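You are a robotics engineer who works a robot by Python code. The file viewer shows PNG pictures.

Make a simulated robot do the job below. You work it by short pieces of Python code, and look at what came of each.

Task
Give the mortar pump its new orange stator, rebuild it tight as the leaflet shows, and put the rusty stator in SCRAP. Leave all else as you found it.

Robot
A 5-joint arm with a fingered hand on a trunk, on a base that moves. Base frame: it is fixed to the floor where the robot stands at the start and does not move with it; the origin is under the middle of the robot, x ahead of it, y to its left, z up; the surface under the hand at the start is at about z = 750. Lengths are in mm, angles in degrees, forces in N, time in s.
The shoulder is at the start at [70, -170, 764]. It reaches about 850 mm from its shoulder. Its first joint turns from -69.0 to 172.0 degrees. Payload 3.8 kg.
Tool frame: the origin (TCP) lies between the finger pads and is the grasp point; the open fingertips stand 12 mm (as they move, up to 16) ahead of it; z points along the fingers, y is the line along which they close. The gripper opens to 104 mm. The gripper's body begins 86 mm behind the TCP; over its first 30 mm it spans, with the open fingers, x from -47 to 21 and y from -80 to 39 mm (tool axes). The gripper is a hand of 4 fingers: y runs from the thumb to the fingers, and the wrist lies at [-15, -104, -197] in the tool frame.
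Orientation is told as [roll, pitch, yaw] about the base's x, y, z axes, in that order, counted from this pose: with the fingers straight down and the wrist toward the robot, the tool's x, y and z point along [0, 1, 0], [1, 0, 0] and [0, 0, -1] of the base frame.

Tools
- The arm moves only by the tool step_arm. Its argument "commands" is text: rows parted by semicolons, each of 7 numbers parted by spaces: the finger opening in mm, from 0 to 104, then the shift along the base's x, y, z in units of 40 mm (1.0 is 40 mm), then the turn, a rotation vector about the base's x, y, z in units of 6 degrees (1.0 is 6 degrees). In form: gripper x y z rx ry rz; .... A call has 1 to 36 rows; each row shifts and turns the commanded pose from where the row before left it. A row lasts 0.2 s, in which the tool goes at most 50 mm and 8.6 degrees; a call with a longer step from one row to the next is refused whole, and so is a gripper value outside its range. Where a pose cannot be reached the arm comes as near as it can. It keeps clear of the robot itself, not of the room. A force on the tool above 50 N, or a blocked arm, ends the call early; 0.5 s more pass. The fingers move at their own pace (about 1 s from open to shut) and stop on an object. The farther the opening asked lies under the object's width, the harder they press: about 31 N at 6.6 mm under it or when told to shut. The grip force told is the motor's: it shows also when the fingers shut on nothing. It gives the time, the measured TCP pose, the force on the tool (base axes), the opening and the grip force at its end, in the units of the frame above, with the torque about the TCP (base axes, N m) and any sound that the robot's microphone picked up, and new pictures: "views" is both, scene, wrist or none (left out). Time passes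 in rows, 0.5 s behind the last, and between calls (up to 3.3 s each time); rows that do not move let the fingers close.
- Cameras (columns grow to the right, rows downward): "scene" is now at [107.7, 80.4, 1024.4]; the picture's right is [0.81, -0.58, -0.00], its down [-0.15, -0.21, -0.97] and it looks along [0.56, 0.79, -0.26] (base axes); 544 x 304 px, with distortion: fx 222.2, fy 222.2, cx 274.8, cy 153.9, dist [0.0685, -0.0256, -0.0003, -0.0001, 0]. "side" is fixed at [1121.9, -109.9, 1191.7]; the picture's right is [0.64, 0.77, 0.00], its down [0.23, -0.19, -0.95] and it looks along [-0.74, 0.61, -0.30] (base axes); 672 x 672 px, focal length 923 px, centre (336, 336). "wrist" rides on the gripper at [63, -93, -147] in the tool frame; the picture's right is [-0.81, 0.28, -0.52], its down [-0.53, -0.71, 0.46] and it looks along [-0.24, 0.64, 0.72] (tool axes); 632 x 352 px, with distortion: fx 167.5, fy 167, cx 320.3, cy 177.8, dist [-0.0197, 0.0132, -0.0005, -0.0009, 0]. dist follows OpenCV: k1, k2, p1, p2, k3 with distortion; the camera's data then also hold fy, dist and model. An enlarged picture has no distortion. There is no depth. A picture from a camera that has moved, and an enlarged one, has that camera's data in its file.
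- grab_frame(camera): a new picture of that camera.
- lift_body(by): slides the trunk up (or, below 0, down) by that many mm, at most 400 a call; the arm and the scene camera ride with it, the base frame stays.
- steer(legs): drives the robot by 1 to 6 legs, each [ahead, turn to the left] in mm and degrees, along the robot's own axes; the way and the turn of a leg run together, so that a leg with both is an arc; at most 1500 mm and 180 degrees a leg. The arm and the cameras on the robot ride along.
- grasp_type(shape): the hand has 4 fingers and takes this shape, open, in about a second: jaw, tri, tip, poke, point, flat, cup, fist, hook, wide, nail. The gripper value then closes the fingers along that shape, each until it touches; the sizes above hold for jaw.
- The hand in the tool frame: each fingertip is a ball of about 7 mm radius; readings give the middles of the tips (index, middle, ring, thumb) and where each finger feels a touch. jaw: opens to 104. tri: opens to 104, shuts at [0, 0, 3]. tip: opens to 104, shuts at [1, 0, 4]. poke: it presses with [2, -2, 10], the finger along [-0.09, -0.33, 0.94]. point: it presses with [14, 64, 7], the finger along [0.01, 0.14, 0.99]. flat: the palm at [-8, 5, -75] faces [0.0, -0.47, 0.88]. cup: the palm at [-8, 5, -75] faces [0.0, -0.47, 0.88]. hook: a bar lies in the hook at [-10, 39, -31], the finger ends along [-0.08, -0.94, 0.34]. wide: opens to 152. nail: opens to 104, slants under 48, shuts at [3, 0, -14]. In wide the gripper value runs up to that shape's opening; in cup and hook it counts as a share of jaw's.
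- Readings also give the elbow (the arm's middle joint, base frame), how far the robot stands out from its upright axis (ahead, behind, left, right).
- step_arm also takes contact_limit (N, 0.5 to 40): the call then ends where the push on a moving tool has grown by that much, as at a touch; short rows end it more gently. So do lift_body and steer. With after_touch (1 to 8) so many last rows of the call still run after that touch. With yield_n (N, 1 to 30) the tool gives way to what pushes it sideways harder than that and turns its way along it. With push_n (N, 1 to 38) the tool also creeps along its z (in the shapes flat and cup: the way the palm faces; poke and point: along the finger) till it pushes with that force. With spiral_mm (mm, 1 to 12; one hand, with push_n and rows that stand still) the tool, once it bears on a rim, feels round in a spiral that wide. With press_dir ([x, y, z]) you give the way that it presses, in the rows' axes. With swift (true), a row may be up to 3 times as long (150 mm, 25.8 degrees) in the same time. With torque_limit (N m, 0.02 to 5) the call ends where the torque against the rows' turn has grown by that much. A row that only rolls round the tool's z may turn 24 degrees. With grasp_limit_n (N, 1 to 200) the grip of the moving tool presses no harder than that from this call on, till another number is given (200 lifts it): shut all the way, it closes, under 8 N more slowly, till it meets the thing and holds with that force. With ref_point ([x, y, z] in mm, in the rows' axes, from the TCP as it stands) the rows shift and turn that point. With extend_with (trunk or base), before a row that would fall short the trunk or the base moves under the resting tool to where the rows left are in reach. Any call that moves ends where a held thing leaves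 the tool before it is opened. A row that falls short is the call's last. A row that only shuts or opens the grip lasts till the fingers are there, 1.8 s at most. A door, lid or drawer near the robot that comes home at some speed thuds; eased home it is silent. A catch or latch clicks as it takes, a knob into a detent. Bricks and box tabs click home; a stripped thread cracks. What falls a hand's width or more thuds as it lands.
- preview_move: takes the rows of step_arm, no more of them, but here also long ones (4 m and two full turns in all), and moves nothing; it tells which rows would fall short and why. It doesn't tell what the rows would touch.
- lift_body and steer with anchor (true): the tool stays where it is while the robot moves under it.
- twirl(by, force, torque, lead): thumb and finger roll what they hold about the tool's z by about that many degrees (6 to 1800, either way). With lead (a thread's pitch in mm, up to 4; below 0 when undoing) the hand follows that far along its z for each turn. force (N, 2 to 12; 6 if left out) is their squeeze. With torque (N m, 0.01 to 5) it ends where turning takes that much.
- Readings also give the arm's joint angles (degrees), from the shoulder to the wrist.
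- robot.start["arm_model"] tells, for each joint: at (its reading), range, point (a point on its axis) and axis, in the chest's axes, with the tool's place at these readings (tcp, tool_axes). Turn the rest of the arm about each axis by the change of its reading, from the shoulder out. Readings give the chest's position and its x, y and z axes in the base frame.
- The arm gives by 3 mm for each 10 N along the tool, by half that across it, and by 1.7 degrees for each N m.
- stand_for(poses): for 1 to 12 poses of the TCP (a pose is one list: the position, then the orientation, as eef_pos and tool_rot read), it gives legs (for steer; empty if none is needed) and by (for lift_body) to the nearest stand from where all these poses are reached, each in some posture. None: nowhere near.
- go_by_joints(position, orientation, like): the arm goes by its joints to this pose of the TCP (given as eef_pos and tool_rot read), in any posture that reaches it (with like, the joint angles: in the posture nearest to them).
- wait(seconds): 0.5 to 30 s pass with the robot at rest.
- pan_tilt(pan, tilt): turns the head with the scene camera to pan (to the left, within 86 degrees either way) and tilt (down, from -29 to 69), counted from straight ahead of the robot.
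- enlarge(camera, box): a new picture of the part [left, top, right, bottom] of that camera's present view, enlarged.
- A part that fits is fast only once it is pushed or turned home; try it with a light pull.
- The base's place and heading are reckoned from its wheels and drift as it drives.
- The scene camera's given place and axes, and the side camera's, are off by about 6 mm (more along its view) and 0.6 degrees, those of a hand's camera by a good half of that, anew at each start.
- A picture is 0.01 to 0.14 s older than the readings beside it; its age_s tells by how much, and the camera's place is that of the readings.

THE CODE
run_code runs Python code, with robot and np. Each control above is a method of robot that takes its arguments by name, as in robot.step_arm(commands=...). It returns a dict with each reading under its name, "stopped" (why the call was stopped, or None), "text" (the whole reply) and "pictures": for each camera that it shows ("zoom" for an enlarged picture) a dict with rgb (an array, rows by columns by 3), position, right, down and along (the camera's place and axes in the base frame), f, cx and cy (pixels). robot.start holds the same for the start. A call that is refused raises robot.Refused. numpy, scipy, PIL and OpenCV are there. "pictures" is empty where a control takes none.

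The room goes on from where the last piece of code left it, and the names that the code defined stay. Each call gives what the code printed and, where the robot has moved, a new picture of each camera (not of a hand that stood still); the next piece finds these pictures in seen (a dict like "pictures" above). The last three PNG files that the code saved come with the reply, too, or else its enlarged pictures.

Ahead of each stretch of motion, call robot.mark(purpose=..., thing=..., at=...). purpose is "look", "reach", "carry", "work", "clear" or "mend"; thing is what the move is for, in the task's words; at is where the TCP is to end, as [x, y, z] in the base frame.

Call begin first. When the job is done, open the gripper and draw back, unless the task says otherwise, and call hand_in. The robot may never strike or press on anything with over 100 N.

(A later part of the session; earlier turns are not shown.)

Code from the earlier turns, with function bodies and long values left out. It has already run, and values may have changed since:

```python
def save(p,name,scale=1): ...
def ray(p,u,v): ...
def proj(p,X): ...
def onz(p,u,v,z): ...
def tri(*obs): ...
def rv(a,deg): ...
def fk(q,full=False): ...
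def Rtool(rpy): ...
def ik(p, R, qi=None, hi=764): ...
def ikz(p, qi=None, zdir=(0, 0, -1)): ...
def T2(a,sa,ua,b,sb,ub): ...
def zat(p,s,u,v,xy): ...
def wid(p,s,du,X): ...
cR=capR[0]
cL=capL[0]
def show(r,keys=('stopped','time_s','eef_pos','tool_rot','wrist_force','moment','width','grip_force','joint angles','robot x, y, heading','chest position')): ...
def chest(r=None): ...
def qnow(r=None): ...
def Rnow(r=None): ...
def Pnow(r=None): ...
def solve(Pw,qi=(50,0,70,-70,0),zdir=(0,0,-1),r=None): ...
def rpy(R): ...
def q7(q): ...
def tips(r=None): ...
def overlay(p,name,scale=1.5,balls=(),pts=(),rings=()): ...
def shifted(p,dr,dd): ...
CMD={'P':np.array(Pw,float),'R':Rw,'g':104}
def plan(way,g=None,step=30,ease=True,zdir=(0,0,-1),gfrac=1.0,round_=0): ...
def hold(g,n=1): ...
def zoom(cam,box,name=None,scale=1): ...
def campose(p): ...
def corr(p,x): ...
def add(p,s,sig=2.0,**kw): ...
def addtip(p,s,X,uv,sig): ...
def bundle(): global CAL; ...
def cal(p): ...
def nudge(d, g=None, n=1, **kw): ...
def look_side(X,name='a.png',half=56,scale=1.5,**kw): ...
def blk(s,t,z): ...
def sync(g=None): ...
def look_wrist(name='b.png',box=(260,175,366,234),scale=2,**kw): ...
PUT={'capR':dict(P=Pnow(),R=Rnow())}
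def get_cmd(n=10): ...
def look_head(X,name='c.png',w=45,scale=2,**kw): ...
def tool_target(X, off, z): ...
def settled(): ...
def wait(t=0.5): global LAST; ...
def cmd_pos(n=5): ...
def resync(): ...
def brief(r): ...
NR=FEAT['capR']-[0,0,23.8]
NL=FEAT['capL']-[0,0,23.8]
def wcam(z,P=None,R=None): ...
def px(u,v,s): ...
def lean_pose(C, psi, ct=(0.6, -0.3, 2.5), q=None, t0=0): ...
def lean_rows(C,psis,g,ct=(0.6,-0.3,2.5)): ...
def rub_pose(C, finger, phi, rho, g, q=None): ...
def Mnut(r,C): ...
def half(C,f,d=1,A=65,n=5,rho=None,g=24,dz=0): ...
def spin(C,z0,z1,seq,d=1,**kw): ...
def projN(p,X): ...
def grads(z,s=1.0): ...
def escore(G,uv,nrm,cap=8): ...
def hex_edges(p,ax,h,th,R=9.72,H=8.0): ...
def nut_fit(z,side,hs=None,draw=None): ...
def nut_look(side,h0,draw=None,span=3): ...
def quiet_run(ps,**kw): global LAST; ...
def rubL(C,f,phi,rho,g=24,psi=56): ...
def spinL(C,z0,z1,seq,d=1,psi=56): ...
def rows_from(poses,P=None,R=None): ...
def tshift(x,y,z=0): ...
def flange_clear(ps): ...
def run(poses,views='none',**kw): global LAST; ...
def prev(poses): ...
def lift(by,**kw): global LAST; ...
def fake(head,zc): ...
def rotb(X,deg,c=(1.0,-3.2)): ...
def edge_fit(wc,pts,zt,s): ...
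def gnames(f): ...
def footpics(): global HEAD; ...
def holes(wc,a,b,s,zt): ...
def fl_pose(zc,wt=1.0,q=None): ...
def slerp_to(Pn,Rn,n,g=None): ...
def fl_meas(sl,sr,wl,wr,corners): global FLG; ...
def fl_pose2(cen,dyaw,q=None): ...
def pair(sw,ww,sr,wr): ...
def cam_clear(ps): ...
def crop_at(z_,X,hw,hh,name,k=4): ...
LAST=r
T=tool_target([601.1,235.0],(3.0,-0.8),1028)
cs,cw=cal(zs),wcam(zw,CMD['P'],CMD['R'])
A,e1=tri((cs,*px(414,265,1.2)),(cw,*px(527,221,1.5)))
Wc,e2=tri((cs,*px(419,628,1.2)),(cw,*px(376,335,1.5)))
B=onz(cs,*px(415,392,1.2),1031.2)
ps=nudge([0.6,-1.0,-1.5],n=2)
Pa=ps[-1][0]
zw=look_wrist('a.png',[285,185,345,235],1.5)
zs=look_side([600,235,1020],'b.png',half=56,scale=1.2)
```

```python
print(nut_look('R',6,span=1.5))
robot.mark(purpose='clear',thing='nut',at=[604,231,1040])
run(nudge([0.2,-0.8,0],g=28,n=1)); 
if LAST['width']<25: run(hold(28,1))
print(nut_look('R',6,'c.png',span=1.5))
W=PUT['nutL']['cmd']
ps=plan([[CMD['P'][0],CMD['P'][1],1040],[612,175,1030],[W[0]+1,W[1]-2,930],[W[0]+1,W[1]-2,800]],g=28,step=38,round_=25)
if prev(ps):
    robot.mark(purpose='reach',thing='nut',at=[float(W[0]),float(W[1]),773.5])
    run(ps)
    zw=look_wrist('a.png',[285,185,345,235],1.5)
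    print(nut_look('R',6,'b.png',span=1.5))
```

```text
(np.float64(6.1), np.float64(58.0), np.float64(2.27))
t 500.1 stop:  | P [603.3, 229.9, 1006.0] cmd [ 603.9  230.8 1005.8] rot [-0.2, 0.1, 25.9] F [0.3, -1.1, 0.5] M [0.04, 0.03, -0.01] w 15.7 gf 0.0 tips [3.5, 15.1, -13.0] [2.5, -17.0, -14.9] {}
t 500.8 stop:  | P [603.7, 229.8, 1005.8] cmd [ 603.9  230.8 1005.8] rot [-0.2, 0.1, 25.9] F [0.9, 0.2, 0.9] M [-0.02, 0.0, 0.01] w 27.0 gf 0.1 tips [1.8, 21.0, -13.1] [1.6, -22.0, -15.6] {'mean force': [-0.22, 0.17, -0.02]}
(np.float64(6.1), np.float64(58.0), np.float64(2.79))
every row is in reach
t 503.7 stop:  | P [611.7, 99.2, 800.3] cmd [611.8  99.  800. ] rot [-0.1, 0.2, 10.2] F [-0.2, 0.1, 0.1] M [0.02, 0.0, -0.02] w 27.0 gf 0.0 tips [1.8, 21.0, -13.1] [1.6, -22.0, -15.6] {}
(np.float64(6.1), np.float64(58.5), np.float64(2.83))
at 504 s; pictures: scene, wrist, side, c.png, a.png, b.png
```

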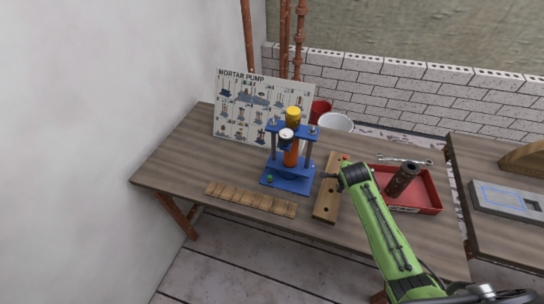

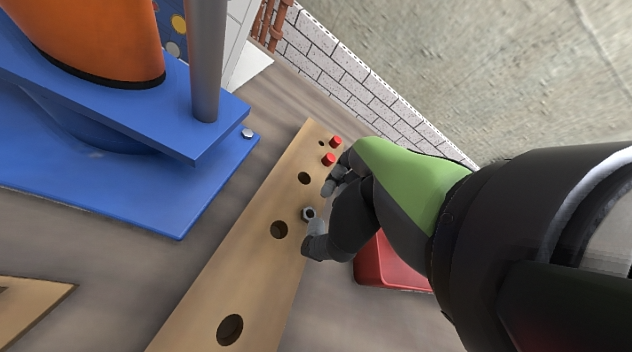

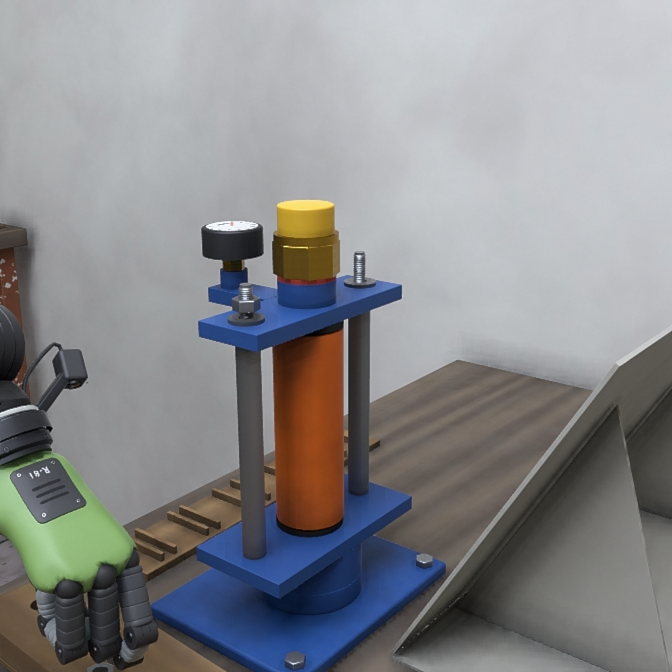

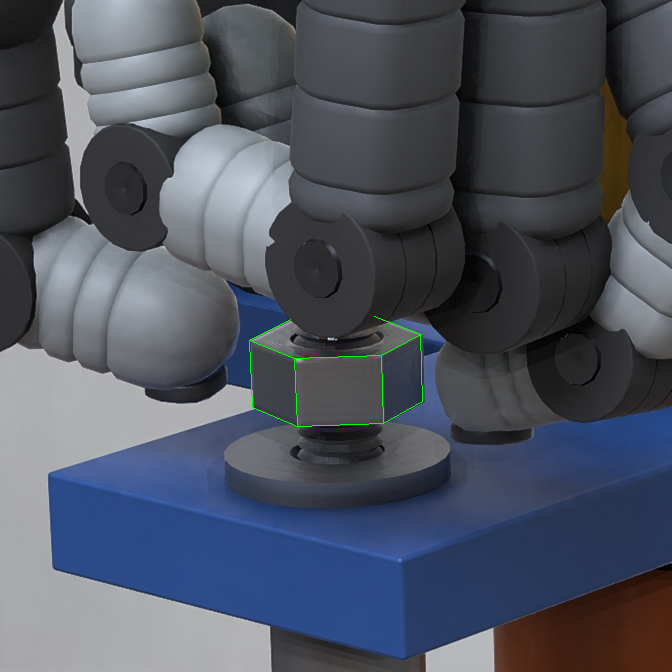

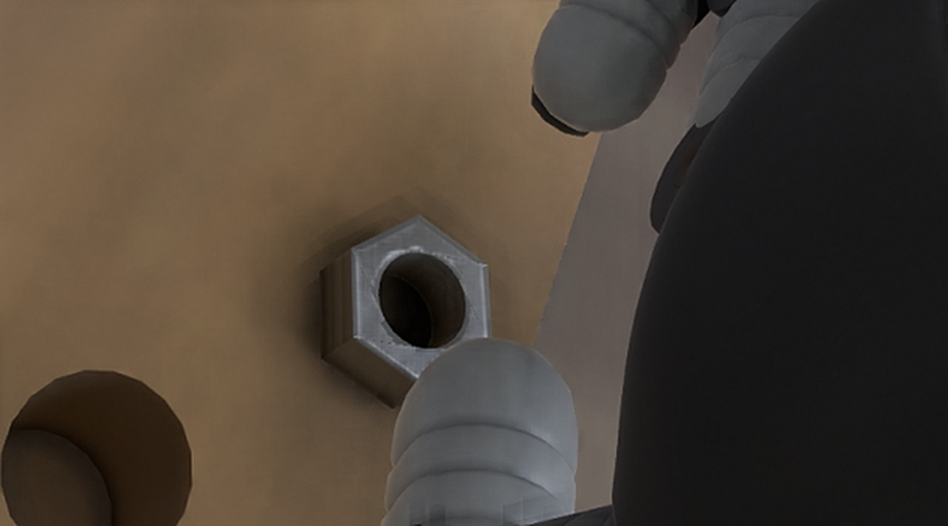

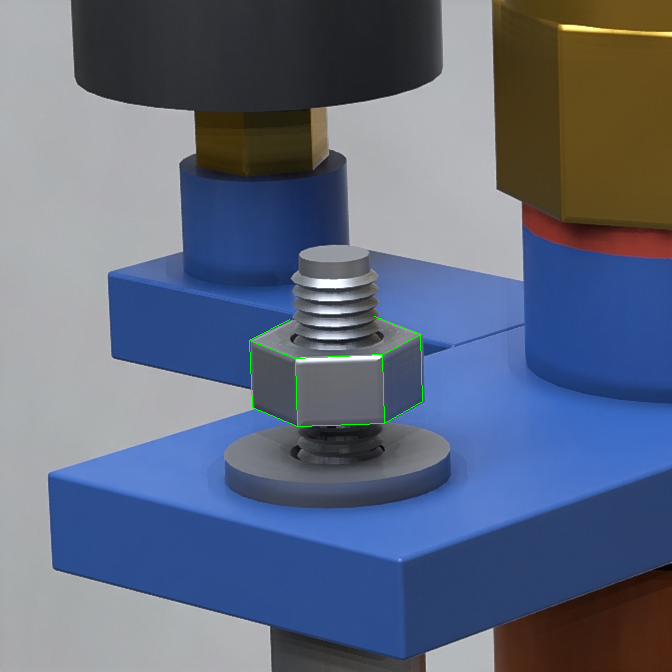

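```python
wc=wcam(zw,CMD['P'],CMD['R'])
XW=onz(wc,*px(422,299,1.5),789)
cs_=np.array([onz(wc,*px(u,v,1.5),789) for u,v in [(418,215),(488,264),(418,377),(355,337),(352,250)]])
print(XW,np.degrees(np.arctan2(cs_[:,1]-XW[1],cs_[:,0]-XW[0]))%60,np.linalg.norm(cs_-XW,axis=1))
T=tool_target(XW,(3.0,-0.6),773.5); print(T,rpy(solve(T,qnow())[1]))
run(plan([[T[0],T[1],786]],g=28,step=10))
zw=look_wrist('b.png',[285,185,345,235],1.5)
c_=CMD['R'].T@(XW-CMD['P']); print(c_)
overlay(wcam(zw),'b.png',1.5,rings=[(c_,8.5),(c_,5.3)])
```

```text
[612.5 101.2 789. ] [33.2 32.8 27.1 34.1 34.2] [9.6 9.9 8.6 9.5 9.4]
[613.7  98.4 773.5] [-0.  -0.  11.6]
t 504.5 stop:  | P [612.5, 98.0, 786.6] cmd [613.7  98.4 786. ] rot [-0.1, 0.2, 10.7] F [0.2, -0.1, 0.3] M [-0.02, -0.01, -0.02] w 27.0 gf 0.0 tips [1.8, 21.0, -13.1] [1.6, -22.0, -15.6] {}
[ 3.  -0.7 -3. ]
at 505 s; pictures: scene, wrist, side, b.png
```

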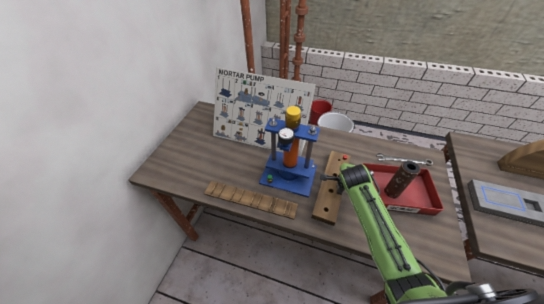

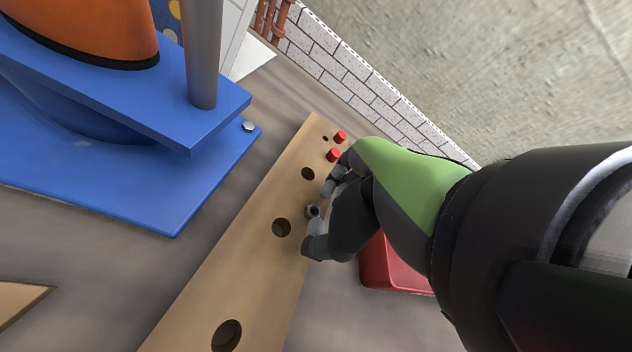

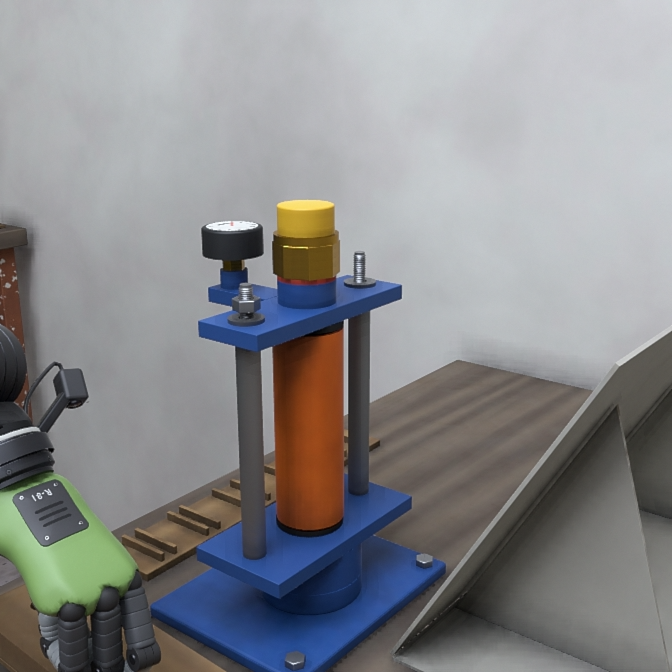

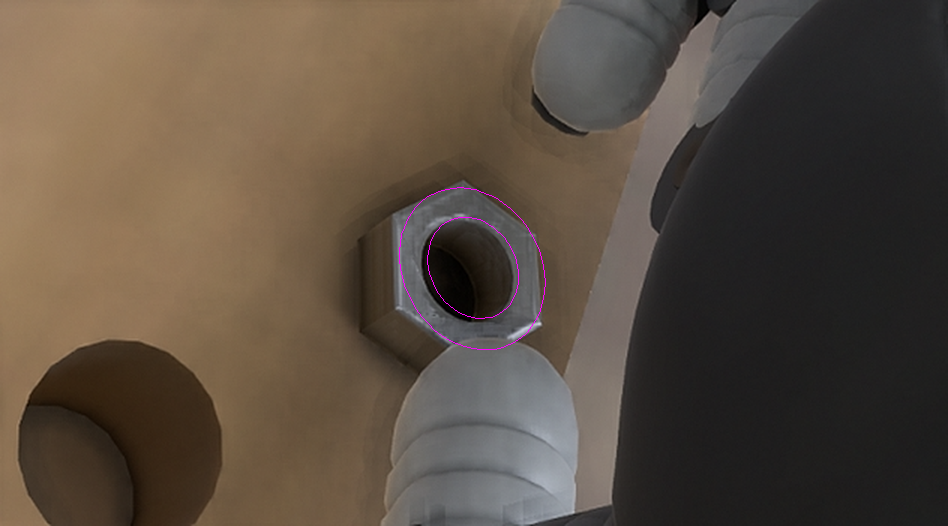

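```python
d_=CMD['R']@np.array([0.4,-0.4,0])
r=run(nudge([d_[0],d_[1],-17],n=6),contact_limit=2.5)
if r['stopped'] and CMD['P'][2]<776:
    run(hold(0),grasp_limit_n=5,push_n=3)
    print(LAST['fingertips'],LAST.get('touch'))
    robot.mark(purpose='carry',thing='nut',at=[575,359.7,1006])
    run(nudge([0,0,16],n=4))
    print(LAST['fingertips'],LAST.get('touch'))
zw=look_wrist('a.png',[285,185,345,235],1.5)
```

```text
t 506.4 stop: stopped in row 6: the force on the tool changed by as much as was asked; the commanded pos | P [613.5, 101.0, 773.4] cmd [613.2  98.7 773.6] rot [0.2, 0.1, 11.6] F [0.4, -0.2, 0.7] M [-0.01, -0.04, -0.01] w 28.3 gf 0.2 tips [1.5, 22.0, -14.1] [1.6, -22.0, -15.6] {'touch': [[6.9, 18.2, -7.6], None, None, None]}
t 508.4 stop:  | P [613.0, 98.0, 771.9] cmd [613.3  99.2 770.7] rot [0.0, 0.0, 11.8] F [-1.0, -0.7, 4.0] M [0.05, -0.05, 0.01] w 13.1 gf 5.3 tips [3.5, 13.0, -13.7] [3.0, -15.0, -15.3] {'touch': [[2.8, 10.0, -11.8], None, None, [2.5, -10.6, -12.7]]}
[[3.5, 13.0, -13.7], [-9.1, -4.5, -55.1], [-24.8, -6.8, -63.2], [3.0, -15.0, -15.3]] [[2.8, 10.0, -11.8], None, None, [2.5, -10.6, -12.7]]
t 509.4 stop:  | P [613.3, 98.7, 787.3] cmd [613.3  99.2 786.7] rot [-0.1, 0.1, 11.1] F [0.0, 1.0, 0.1] M [0.02, 0.0, -0.02] w 12.9 gf 5.8 tips [2.8, 13.0, -13.8] [3.0, -15.0, -15.3] {'touch': [[3.3, 9.5, -12.1], None, None, [1.4, -8.4, -14.4]]}
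[[2.8, 13.0, -13.8], [-8.7, -2.5, -57.3], [-25.2, -4.5, -63.7], [3.0, -15.0, -15.3]] [[3.3, 9.5, -12.1], None, None, [1.4, -8.4, -14.4]]
at 509 s; pictures: scene, wrist, side, a.png
```

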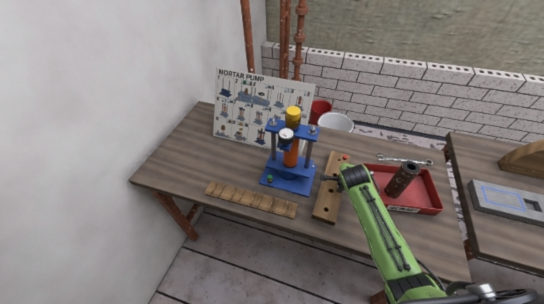

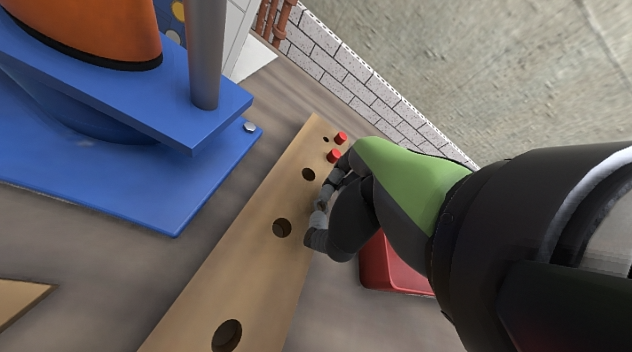

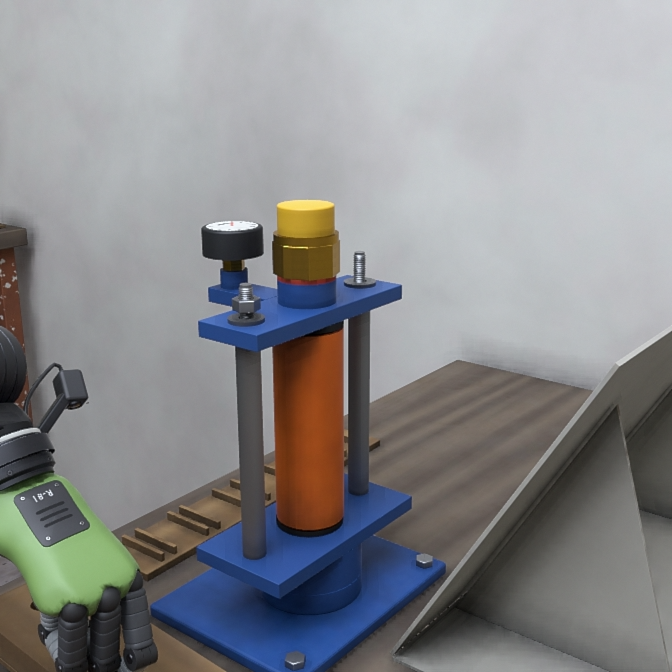

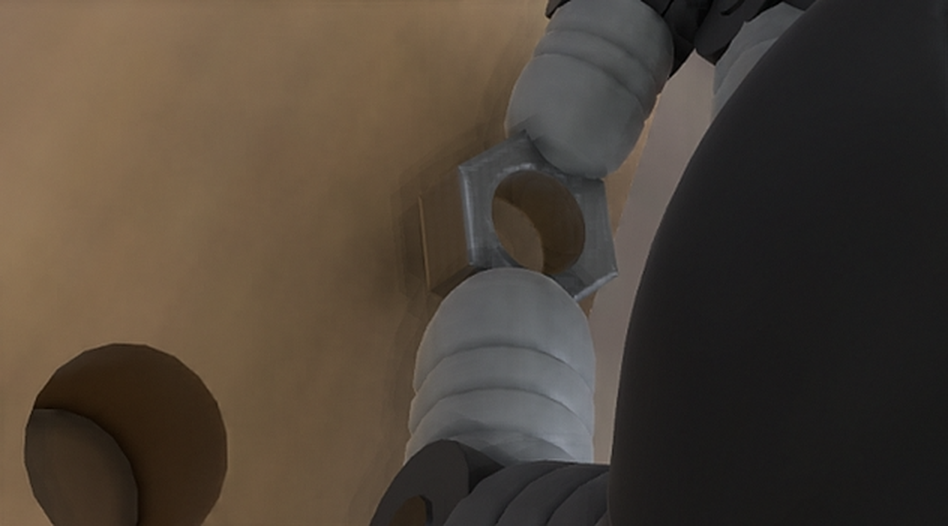

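```python
wc=wcam(zw); c_=onz(wc,*px(538,223,1.5),-15.5); print(c_)
T=tool_target([572.6,361.9],c_[:2],1028); print(T)
ps=plan([[615,105,930],[628,185,1080],[592,298,1098],[T[0],T[1],1092],T],step=36,round_=35)
for p,c2 in zip(ps,cam_clear(ps)): print(p[0],c2,end=' | ')
print()
if prev(ps):
    run(ps)
    zw=look_wrist('a.png',[285,185,345,235],1.5)
    zs=look_side([571.7,362,1030],'b.png',half=56,scale=1.2)
```

```text
[  3.1  -0.3 -15.5]
[ 575.1  360.1 1028. ]
[613.4  99.6 796.6] 107 | [613.6 100.1 807.8] 100 | [613.7 100.6 821.8] 94 | [613.9 101.3 839.6] 88 | [614.2 102.2 861.9] 84 | [614.5 103.3 889. ] 86 | [615.2 106.8 920.6] 97 | [617.2 118.4 954.6] 118 | [620.1 136.7 989.4] 145 | [ 623.3  156.1 1025.8] 177 | [ 625.8  177.3 1062.1] 211 | [ 619.5  211.1 1083.7] 233 | [ 607.9  248.2 1090.1] 242 | [ 597.1  282.2 1095. ] 249 | [ 588.1  312.8 1096. ] 251 | [ 580.9  338.7 1093.2] 249 | [ 576.4  355.4 1080. ] 237 | [ 575.2  359.8 1063.1] 221 | [ 575.1  360.1 1049.1] 208 | [ 575.1  360.1 1037.8] 198 | [ 575.1  360.1 1028. ] 189 | 
every row is in reach
t 514.0 stop:  | P [576.5, 360.4, 1027.3] cmd [ 575.1  360.1 1028. ] rot [0.1, 0.0, 47.3] F [0.7, 0.7, -0.5] M [0.0, -0.01, 0.05] w 12.9 gf 5.3 tips [2.8, 13.0, -13.8] [3.0, -15.0, -15.3] {'touch': [[2.6, 8.7, -13.0], None, None, [0.9, -8.8, -15.0]]}
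at 514 s; pictures: scene, wrist, side, a.png, b.png
```

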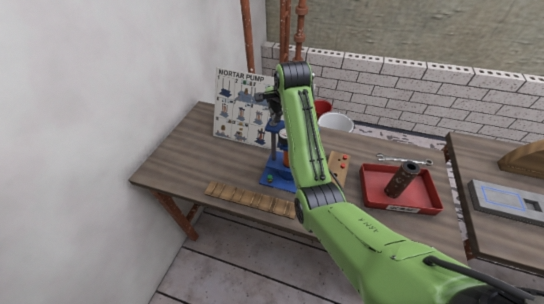

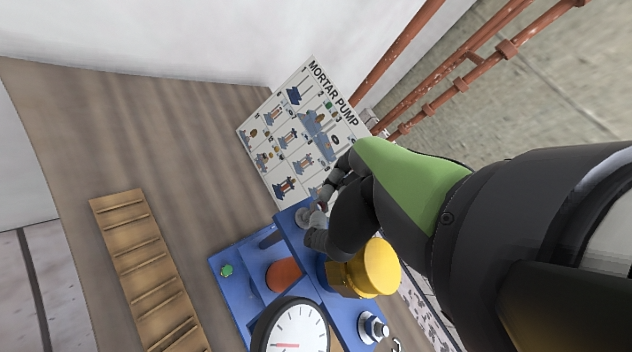

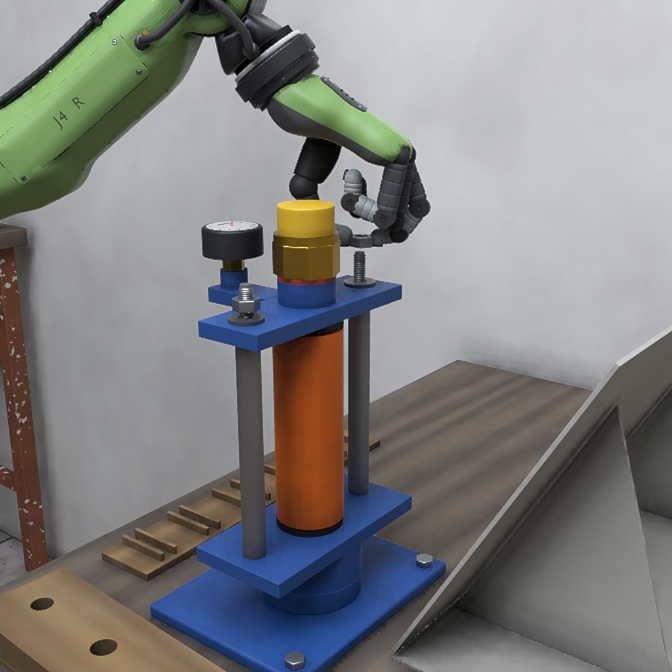

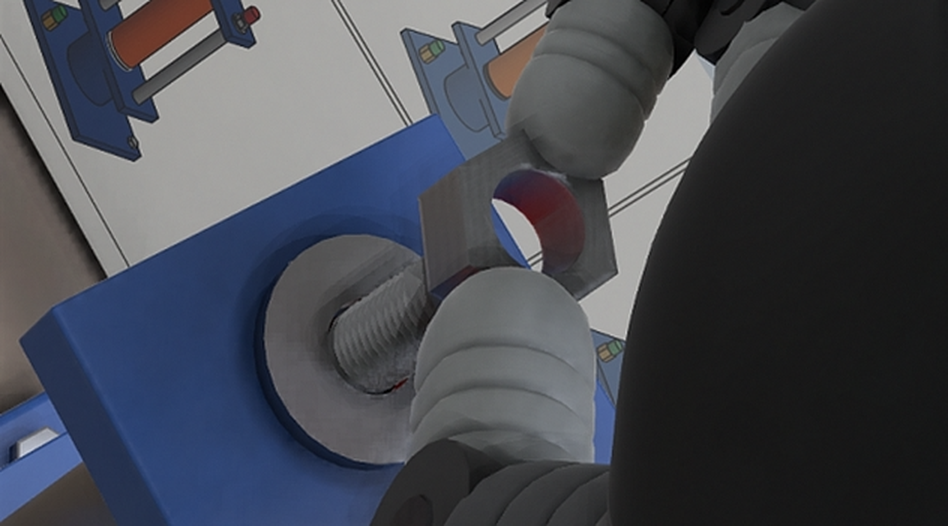

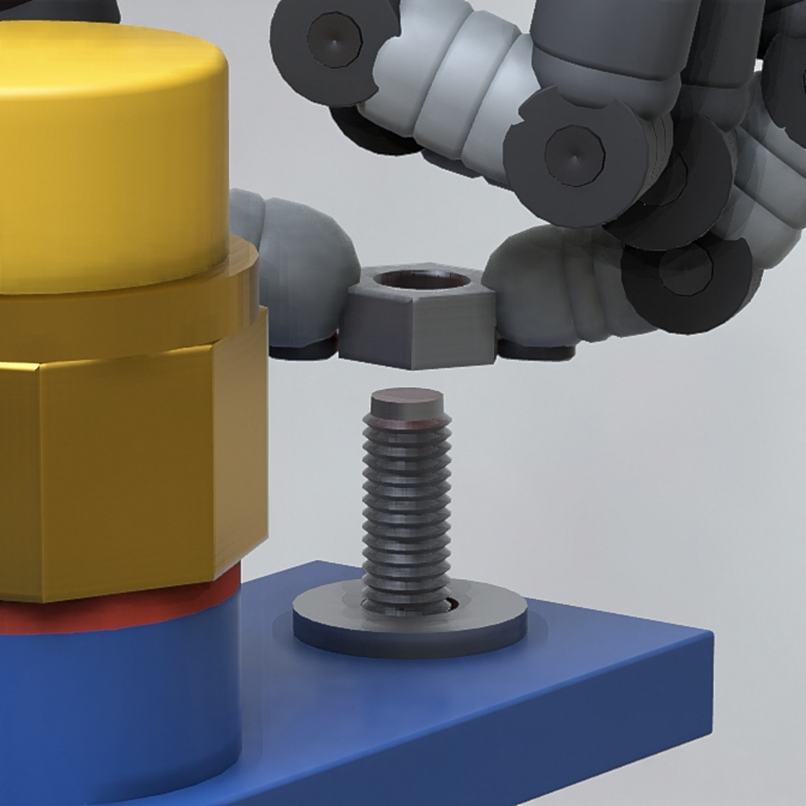

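```python
cs,cw=cal(zs),wcam(zw,CMD['P'],CMD['R'])
A,e1=tri((cs,*px(422,279,1.2)),(cw,*px(538,223,1.5))); print('nut top',A,e1)
Wc,e2=tri((cs,*px(407,605,1.2)),(cw,*px(375,349,1.5))); print('rod at washer top',Wc,e2)
print(edge_fit(cw,[(265,325),(290,262),(348,234),(405,247),(297,420),(345,456),(395,463)],Wc[2],1.5))
d_=Wc-A; print(d_)
overlay(cw,'c.png',1.5,rings=[(Wc,4.8),(Wc,13),(A,5.3),(A-[0,0,8],5.3)])
```

```text
nut top [ 573.2  362.4 1043.4] [0.6, 0.6]
rod at washer top [ 573.1  360.5 1007.3] [0.7, 0.7]
(array([572.3, 360.5]), np.float64(12.886208507896116))
[ -0.1  -1.9 -36.1]
at 514 s; pictures: c.png
```

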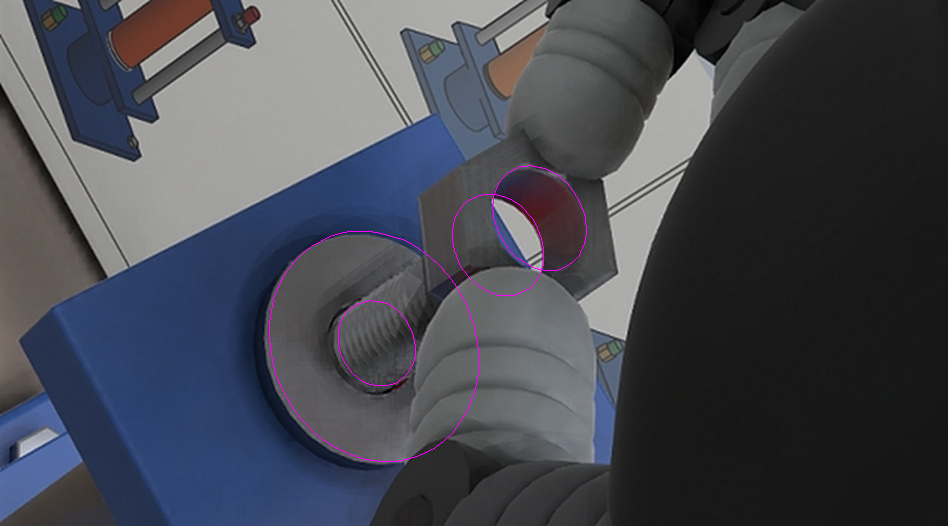

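```python
print(onz(cw,*px(538,223,1.5),1043.4))
robot.mark(purpose='work',thing='nut',at=[574.7,358.5,1006])
ps=nudge([-0.45,-1.55,-1.5],n=2); Pa=ps[-1][0]
for zz in np.arange(1024.5,1002,-2.5): 
    Pn=np.array([Pa[0],Pa[1],zz]); ps.append((Pn,solve(Pn,qnow())[1],0))
r=run(ps,contact_limit=2)
zw=look_wrist('a.png',[285,185,345,235],1.5)
zs=look_side([571.7,362,1020],'b.png',half=56,scale=1.2)
```

```text
[ 572.7  361.9 1043.4]
t 517.0 stop: stopped in row 11: the force on the tool changed by as much as was asked; the commanded po | P [573.6, 359.6, 1004.1] cmd [ 574.8  358.7 1004.7] rot [0.0, -0.1, 47.3] F [-1.6, -0.4, 0.6] M [0.01, -0.01, -0.01] w 12.9 gf 4.9 tips [2.8, 13.0, -13.8] [3.0, -15.0, -15.3] {'touch': [[2.6, 8.0, -11.7], None, None, [2.5, -9.4, -13.7]]}
at 517 s; pictures: scene, wrist, side, a.png, b.png
```

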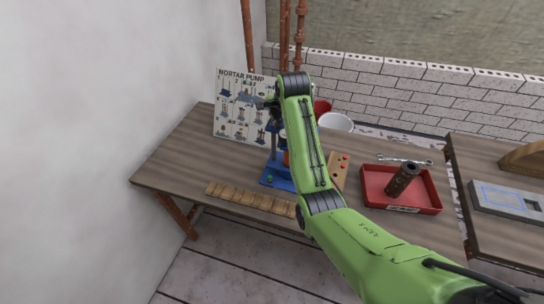

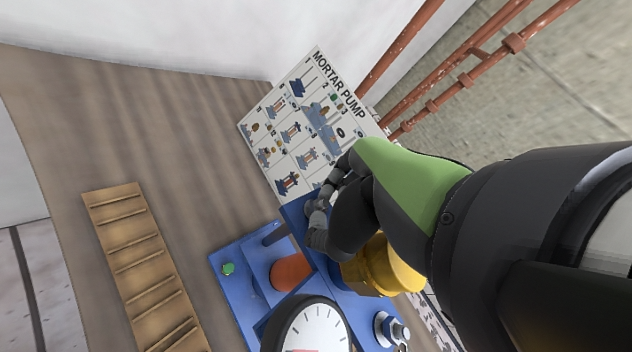

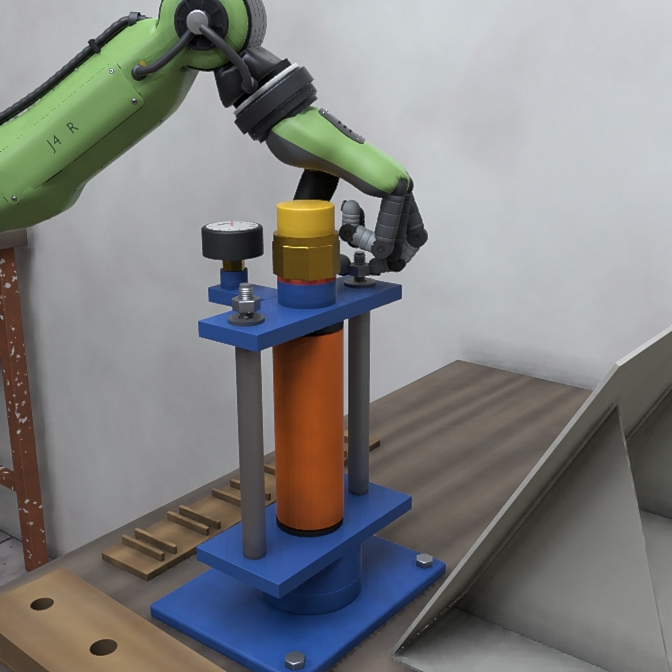

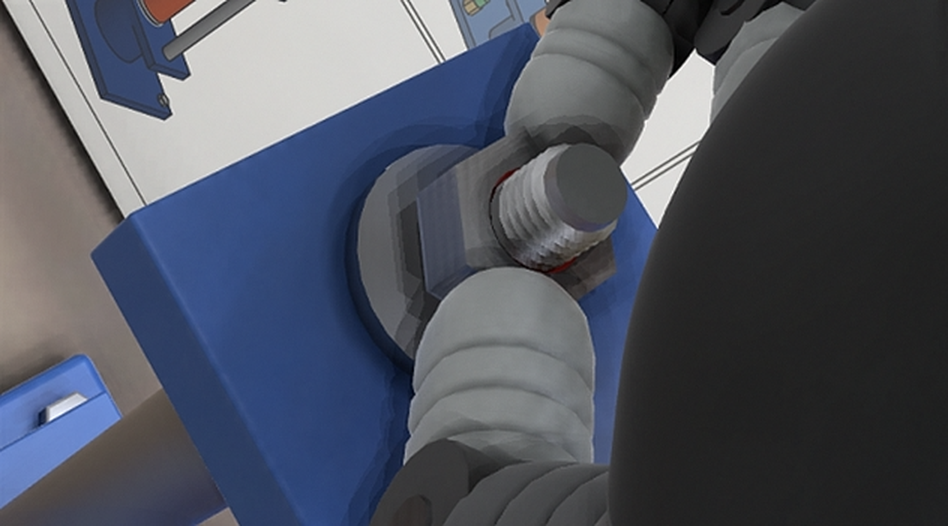

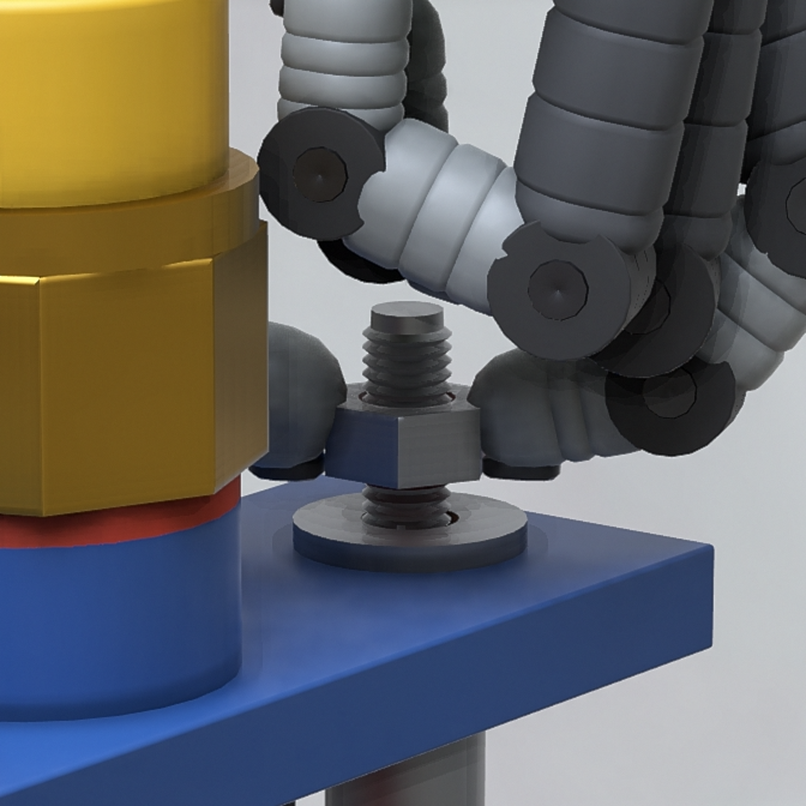

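```python
print(nut_look('L',5.8,span=1.5))
robot.mark(purpose='reach',thing='nut',at=[572,361,1022])
run(hold(26,1))
run(plan([[573.5,360,1058]],g=26,step=30))
r=robot.grasp_type(shape='tip'); LAST=r; CMD['g']=104; brief(r)
print(nut_look('L',5.8,'b.png',span=1.5))
print(cR,cL,NR,NL)
```

```text
(np.float64(5.8), np.float64(15.0), np.float64(2.37))
t 518.3 stop:  | P [574.4, 359.5, 1004.4] cmd [ 574.8  358.7 1004.7] rot [0.0, 0.0, 47.2] F [-0.5, 0.3, -0.4] M [-0.01, -0.01, -0.01] w 26.2 gf 0.0 tips [1.4, 19.3, -13.8] [1.1, -21.0, -14.8] {'mean force': [-0.55, 0.06, 0.48]}
t 519.4 stop:  | P [575.7, 359.6, 1057.7] cmd [ 573.5  360.  1058. ] rot [-0.1, 0.1, 47.7] F [-0.1, -0.1, -0.2] M [0.04, -0.03, 0.01] w 26.0 gf 0.0 tips [2.1, 20.7, -14.1] [1.1, -21.0, -14.8] {}
t 520.3 stop:  | P [575.7, 359.7, 1058.1] cmd [ 573.5  360.  1058. ] rot [-0.1, -0.1, 47.5] F [0.6, -0.8, 0.3] M [0.02, 0.03, -0.04] w 94.3 gf 0.0 tips [0.1, 56.1, 3.9] [0.8, -59.2, 1.9] {}
(np.float64(5.75), np.float64(13.0), np.float64(2.78))
[ 611.6  230.2 1039.3] [ 581.1  359.1 1038.8] [ 599.9  236.3 1011.3] [ 571.6  362.4 1010.5]
at 520 s; pictures: scene, wrist, side, b.png
```

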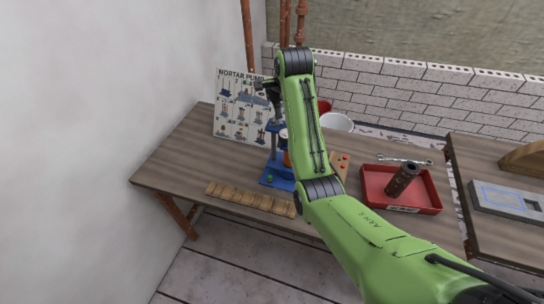

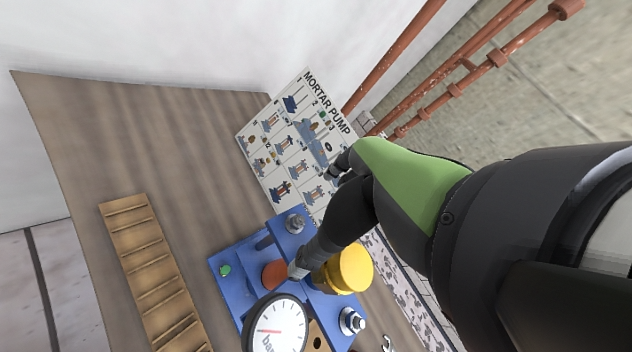

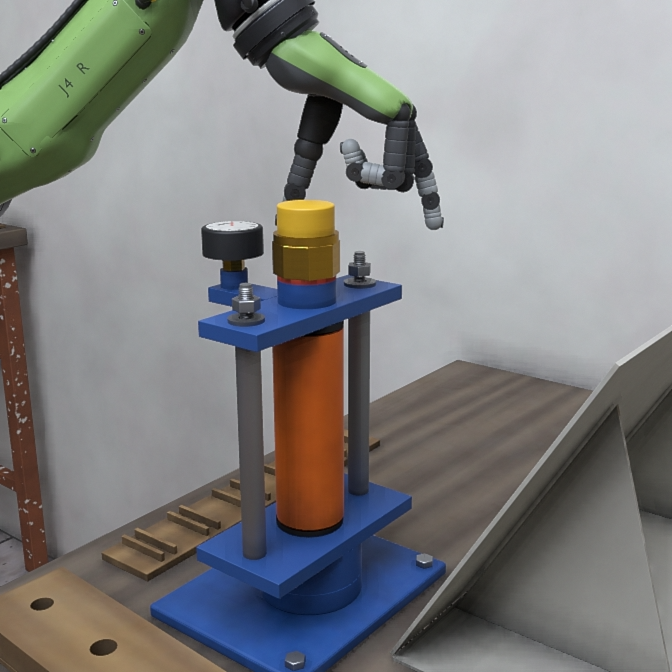

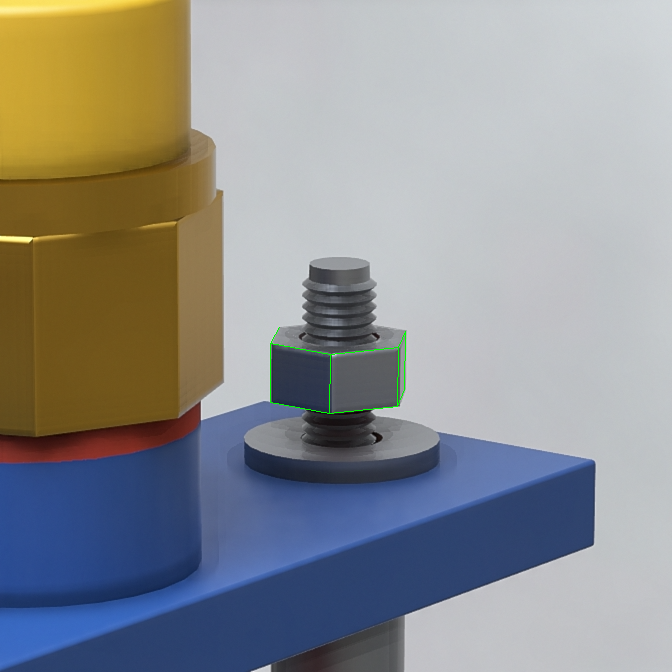

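```python
CL=[572.4,362.0]; CR=[600.8,235.0]
def zL(h): return max(1018.3,1016.1+h)
def zR(h): return max(1018.3,1015.9+h)
seq=spinL(CL,zL(5.75),zL(4.95),'ti',d=-1)
P1,R1,_=seq[0]
# come down centred on the nut, then out to the first stroke's start
Pc,Rc,_,_,_=lean_pose([CL[0],CL[1],zL(5.75)-2.5],56,(0.3,-0.4,2.5))
ap=slerp_to(Pc+[0,0,26],Rc,5,24)+[(Pc+[0,0,12],Rc,24),(Pc,Rc,24)]
print(P1,Pc)
if prev(ap+seq):
    run(ap,grasp_limit_n=200)
    robot.mark(purpose='work',thing='nut',at=[CL[0],CL[1],1018.3])
    quiet_run(seq); brief(LAST)
    print(nut_look('L',5.2,'b.png',span=1.5))
```

```text
[ 592.1  363.4 1021.8] [ 572.7  362.3 1021.9]
every row is in reach
t 522.6 stop:  | P [572.5, 362.4, 1024.2] cmd [ 572.7  362.3 1021.9] rot [-5.5, -0.1, 56.0] F [-0.2, -1.8, 4.0] M [-0.01, -0.01, -0.05] w 25.1 gf 16.4 tips [2.0, 12.7, 2.3] [1.1, -14.9, 0.4] {'touch': [[3.0, 7.9, 3.1], None, None, [-0.8, -10.1, 3.0]]}
t 523.7 stop: stopped in row 4: the held thing left the tool; the commanded pose is now the measured one | P [591.4, 366.9, 1021.7] cmd [ 590.1  366.6 1021.4] rot [-6.4, 0.1, 56.0] F [2.6, 0.3, 1.5] M [-0.03, -0.02, 0.06] w 22.9 gf 0.0 tips [-0.2, 18.8, 4.3] [-1.1, -22.2, 4.0] {'touch': [None, None, None, [4.9, -21.8, 0.9]]}
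Traceback (most recent call last):
  File "code187", line 13, in <module>
    quiet_run(seq); brief(LAST)
    ~~~~~~~~~^^^^^
  File "code48", line 6, in quiet_run
    if r['stopped']: resync(); brief(r); raise Exception('stopped')
                                         ^^^^^^^^^^^^^^^^^^^^^^^^^^
Exception: stopped
at 524 s; pictures: scene, wrist, side
```

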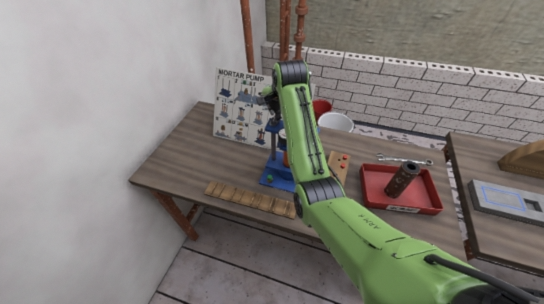

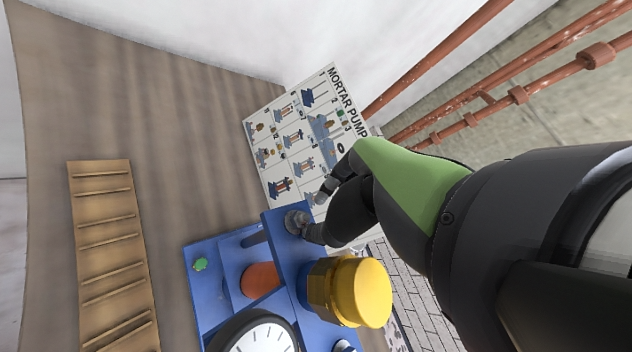

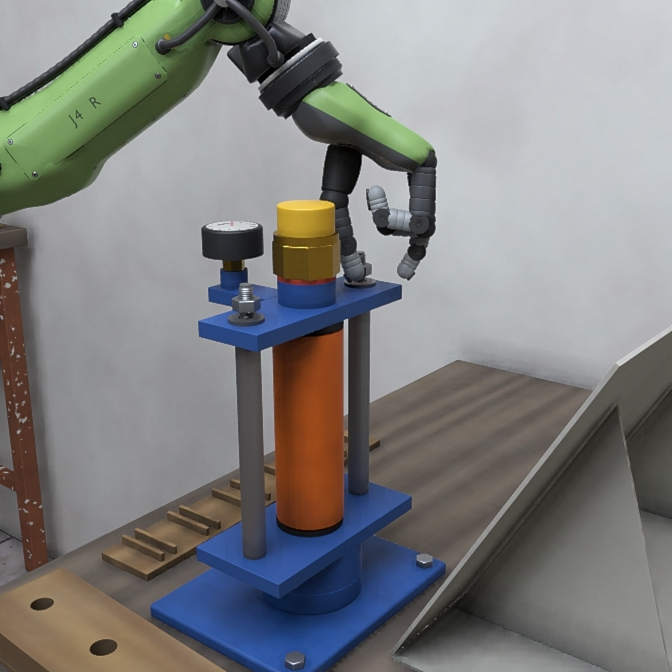

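```python
print(nut_look('L',5.6,'c.png',span=1.5))
seq=spinL(CL,zL(5.75),zL(4.95),'ti',d=-1)[1:]
quiet_run(seq); brief(LAST)
print(nut_look('L',5.2,'b.png',span=1.5))
```

```text
(np.float64(6.0), np.float64(51.5), np.float64(2.04))
t 527.1 stop:  | P [575.0, 356.3, 1020.5] cmd [ 576.1  356.8 1021.1] rot [-6.0, 0.2, 56.2] F [0.7, 0.8, -0.5] M [0.03, -0.01, 0.01] w 21.8 gf 0.1 tips [-0.2, 18.8, 4.3] [-0.8, -20.4, 2.9] {}
(np.float64(5.0), np.float64(30.5), np.float64(2.78))
at 527 s; pictures: scene, wrist, side, c.png, b.png
```

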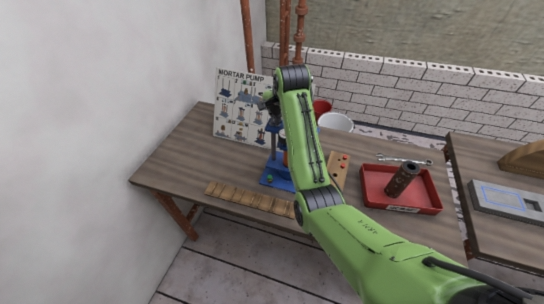

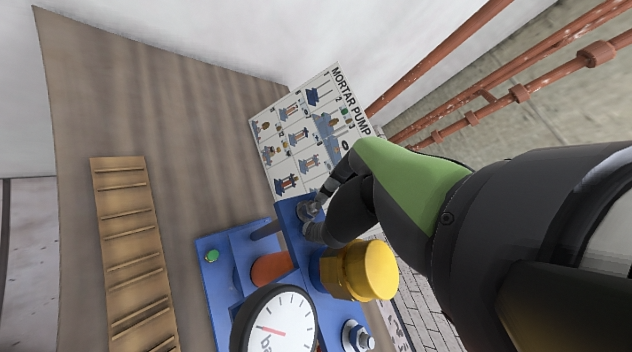

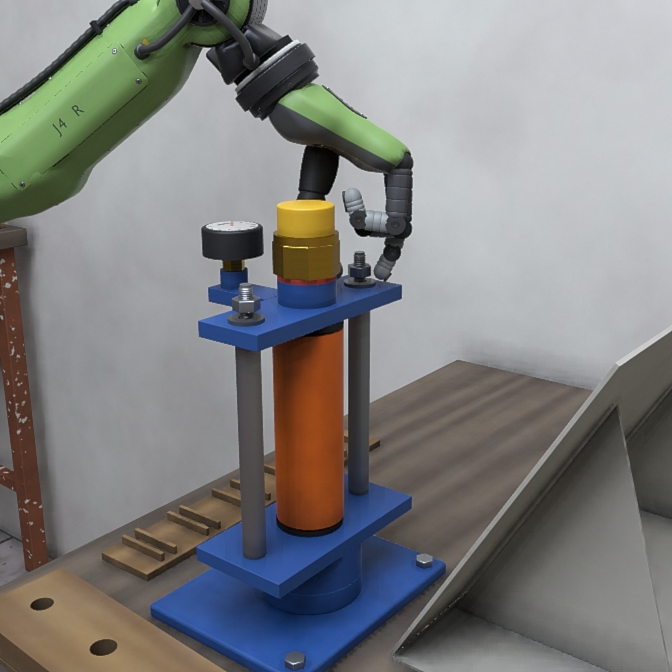

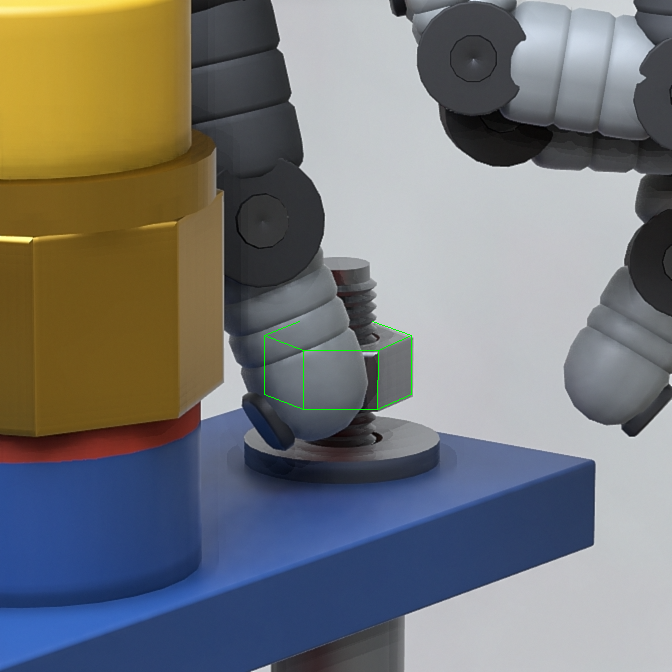

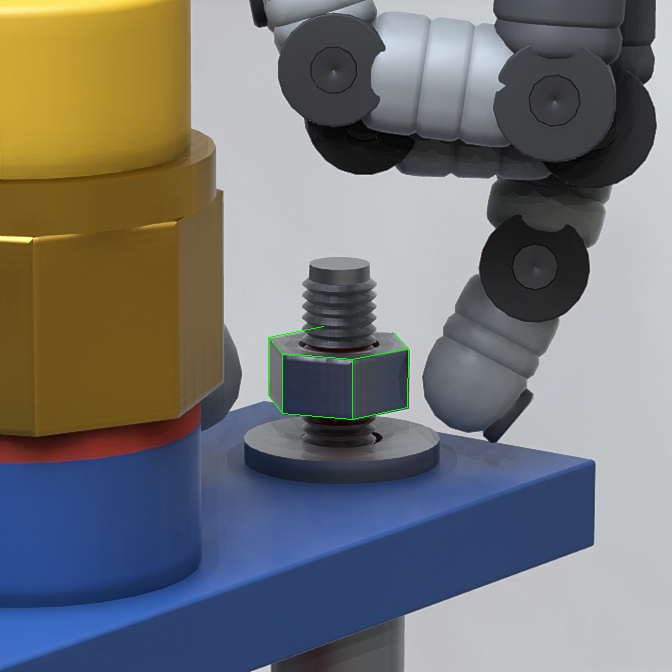

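```python
h=5.0
for k in range(2):
    quiet_run(spinL(CL,zL(h),zL(h-1.55),'titi',d=-1))
    res=nut_look('L',h-1.3,'b.png',span=1.5); print(res,LAST['time_s'],LAST['wrist_force']); h=res[0]
```

```text
(np.float64(3.65), np.float64(52.0), np.float64(2.74)) 533.6 [0.1, -0.1, -0.4]
(np.float64(2.2), np.float64(36.0), np.float64(2.76)) 540.0 [-0.1, -0.5, 0.1]
at 540 s; pictures: scene, wrist, side, b.png
```

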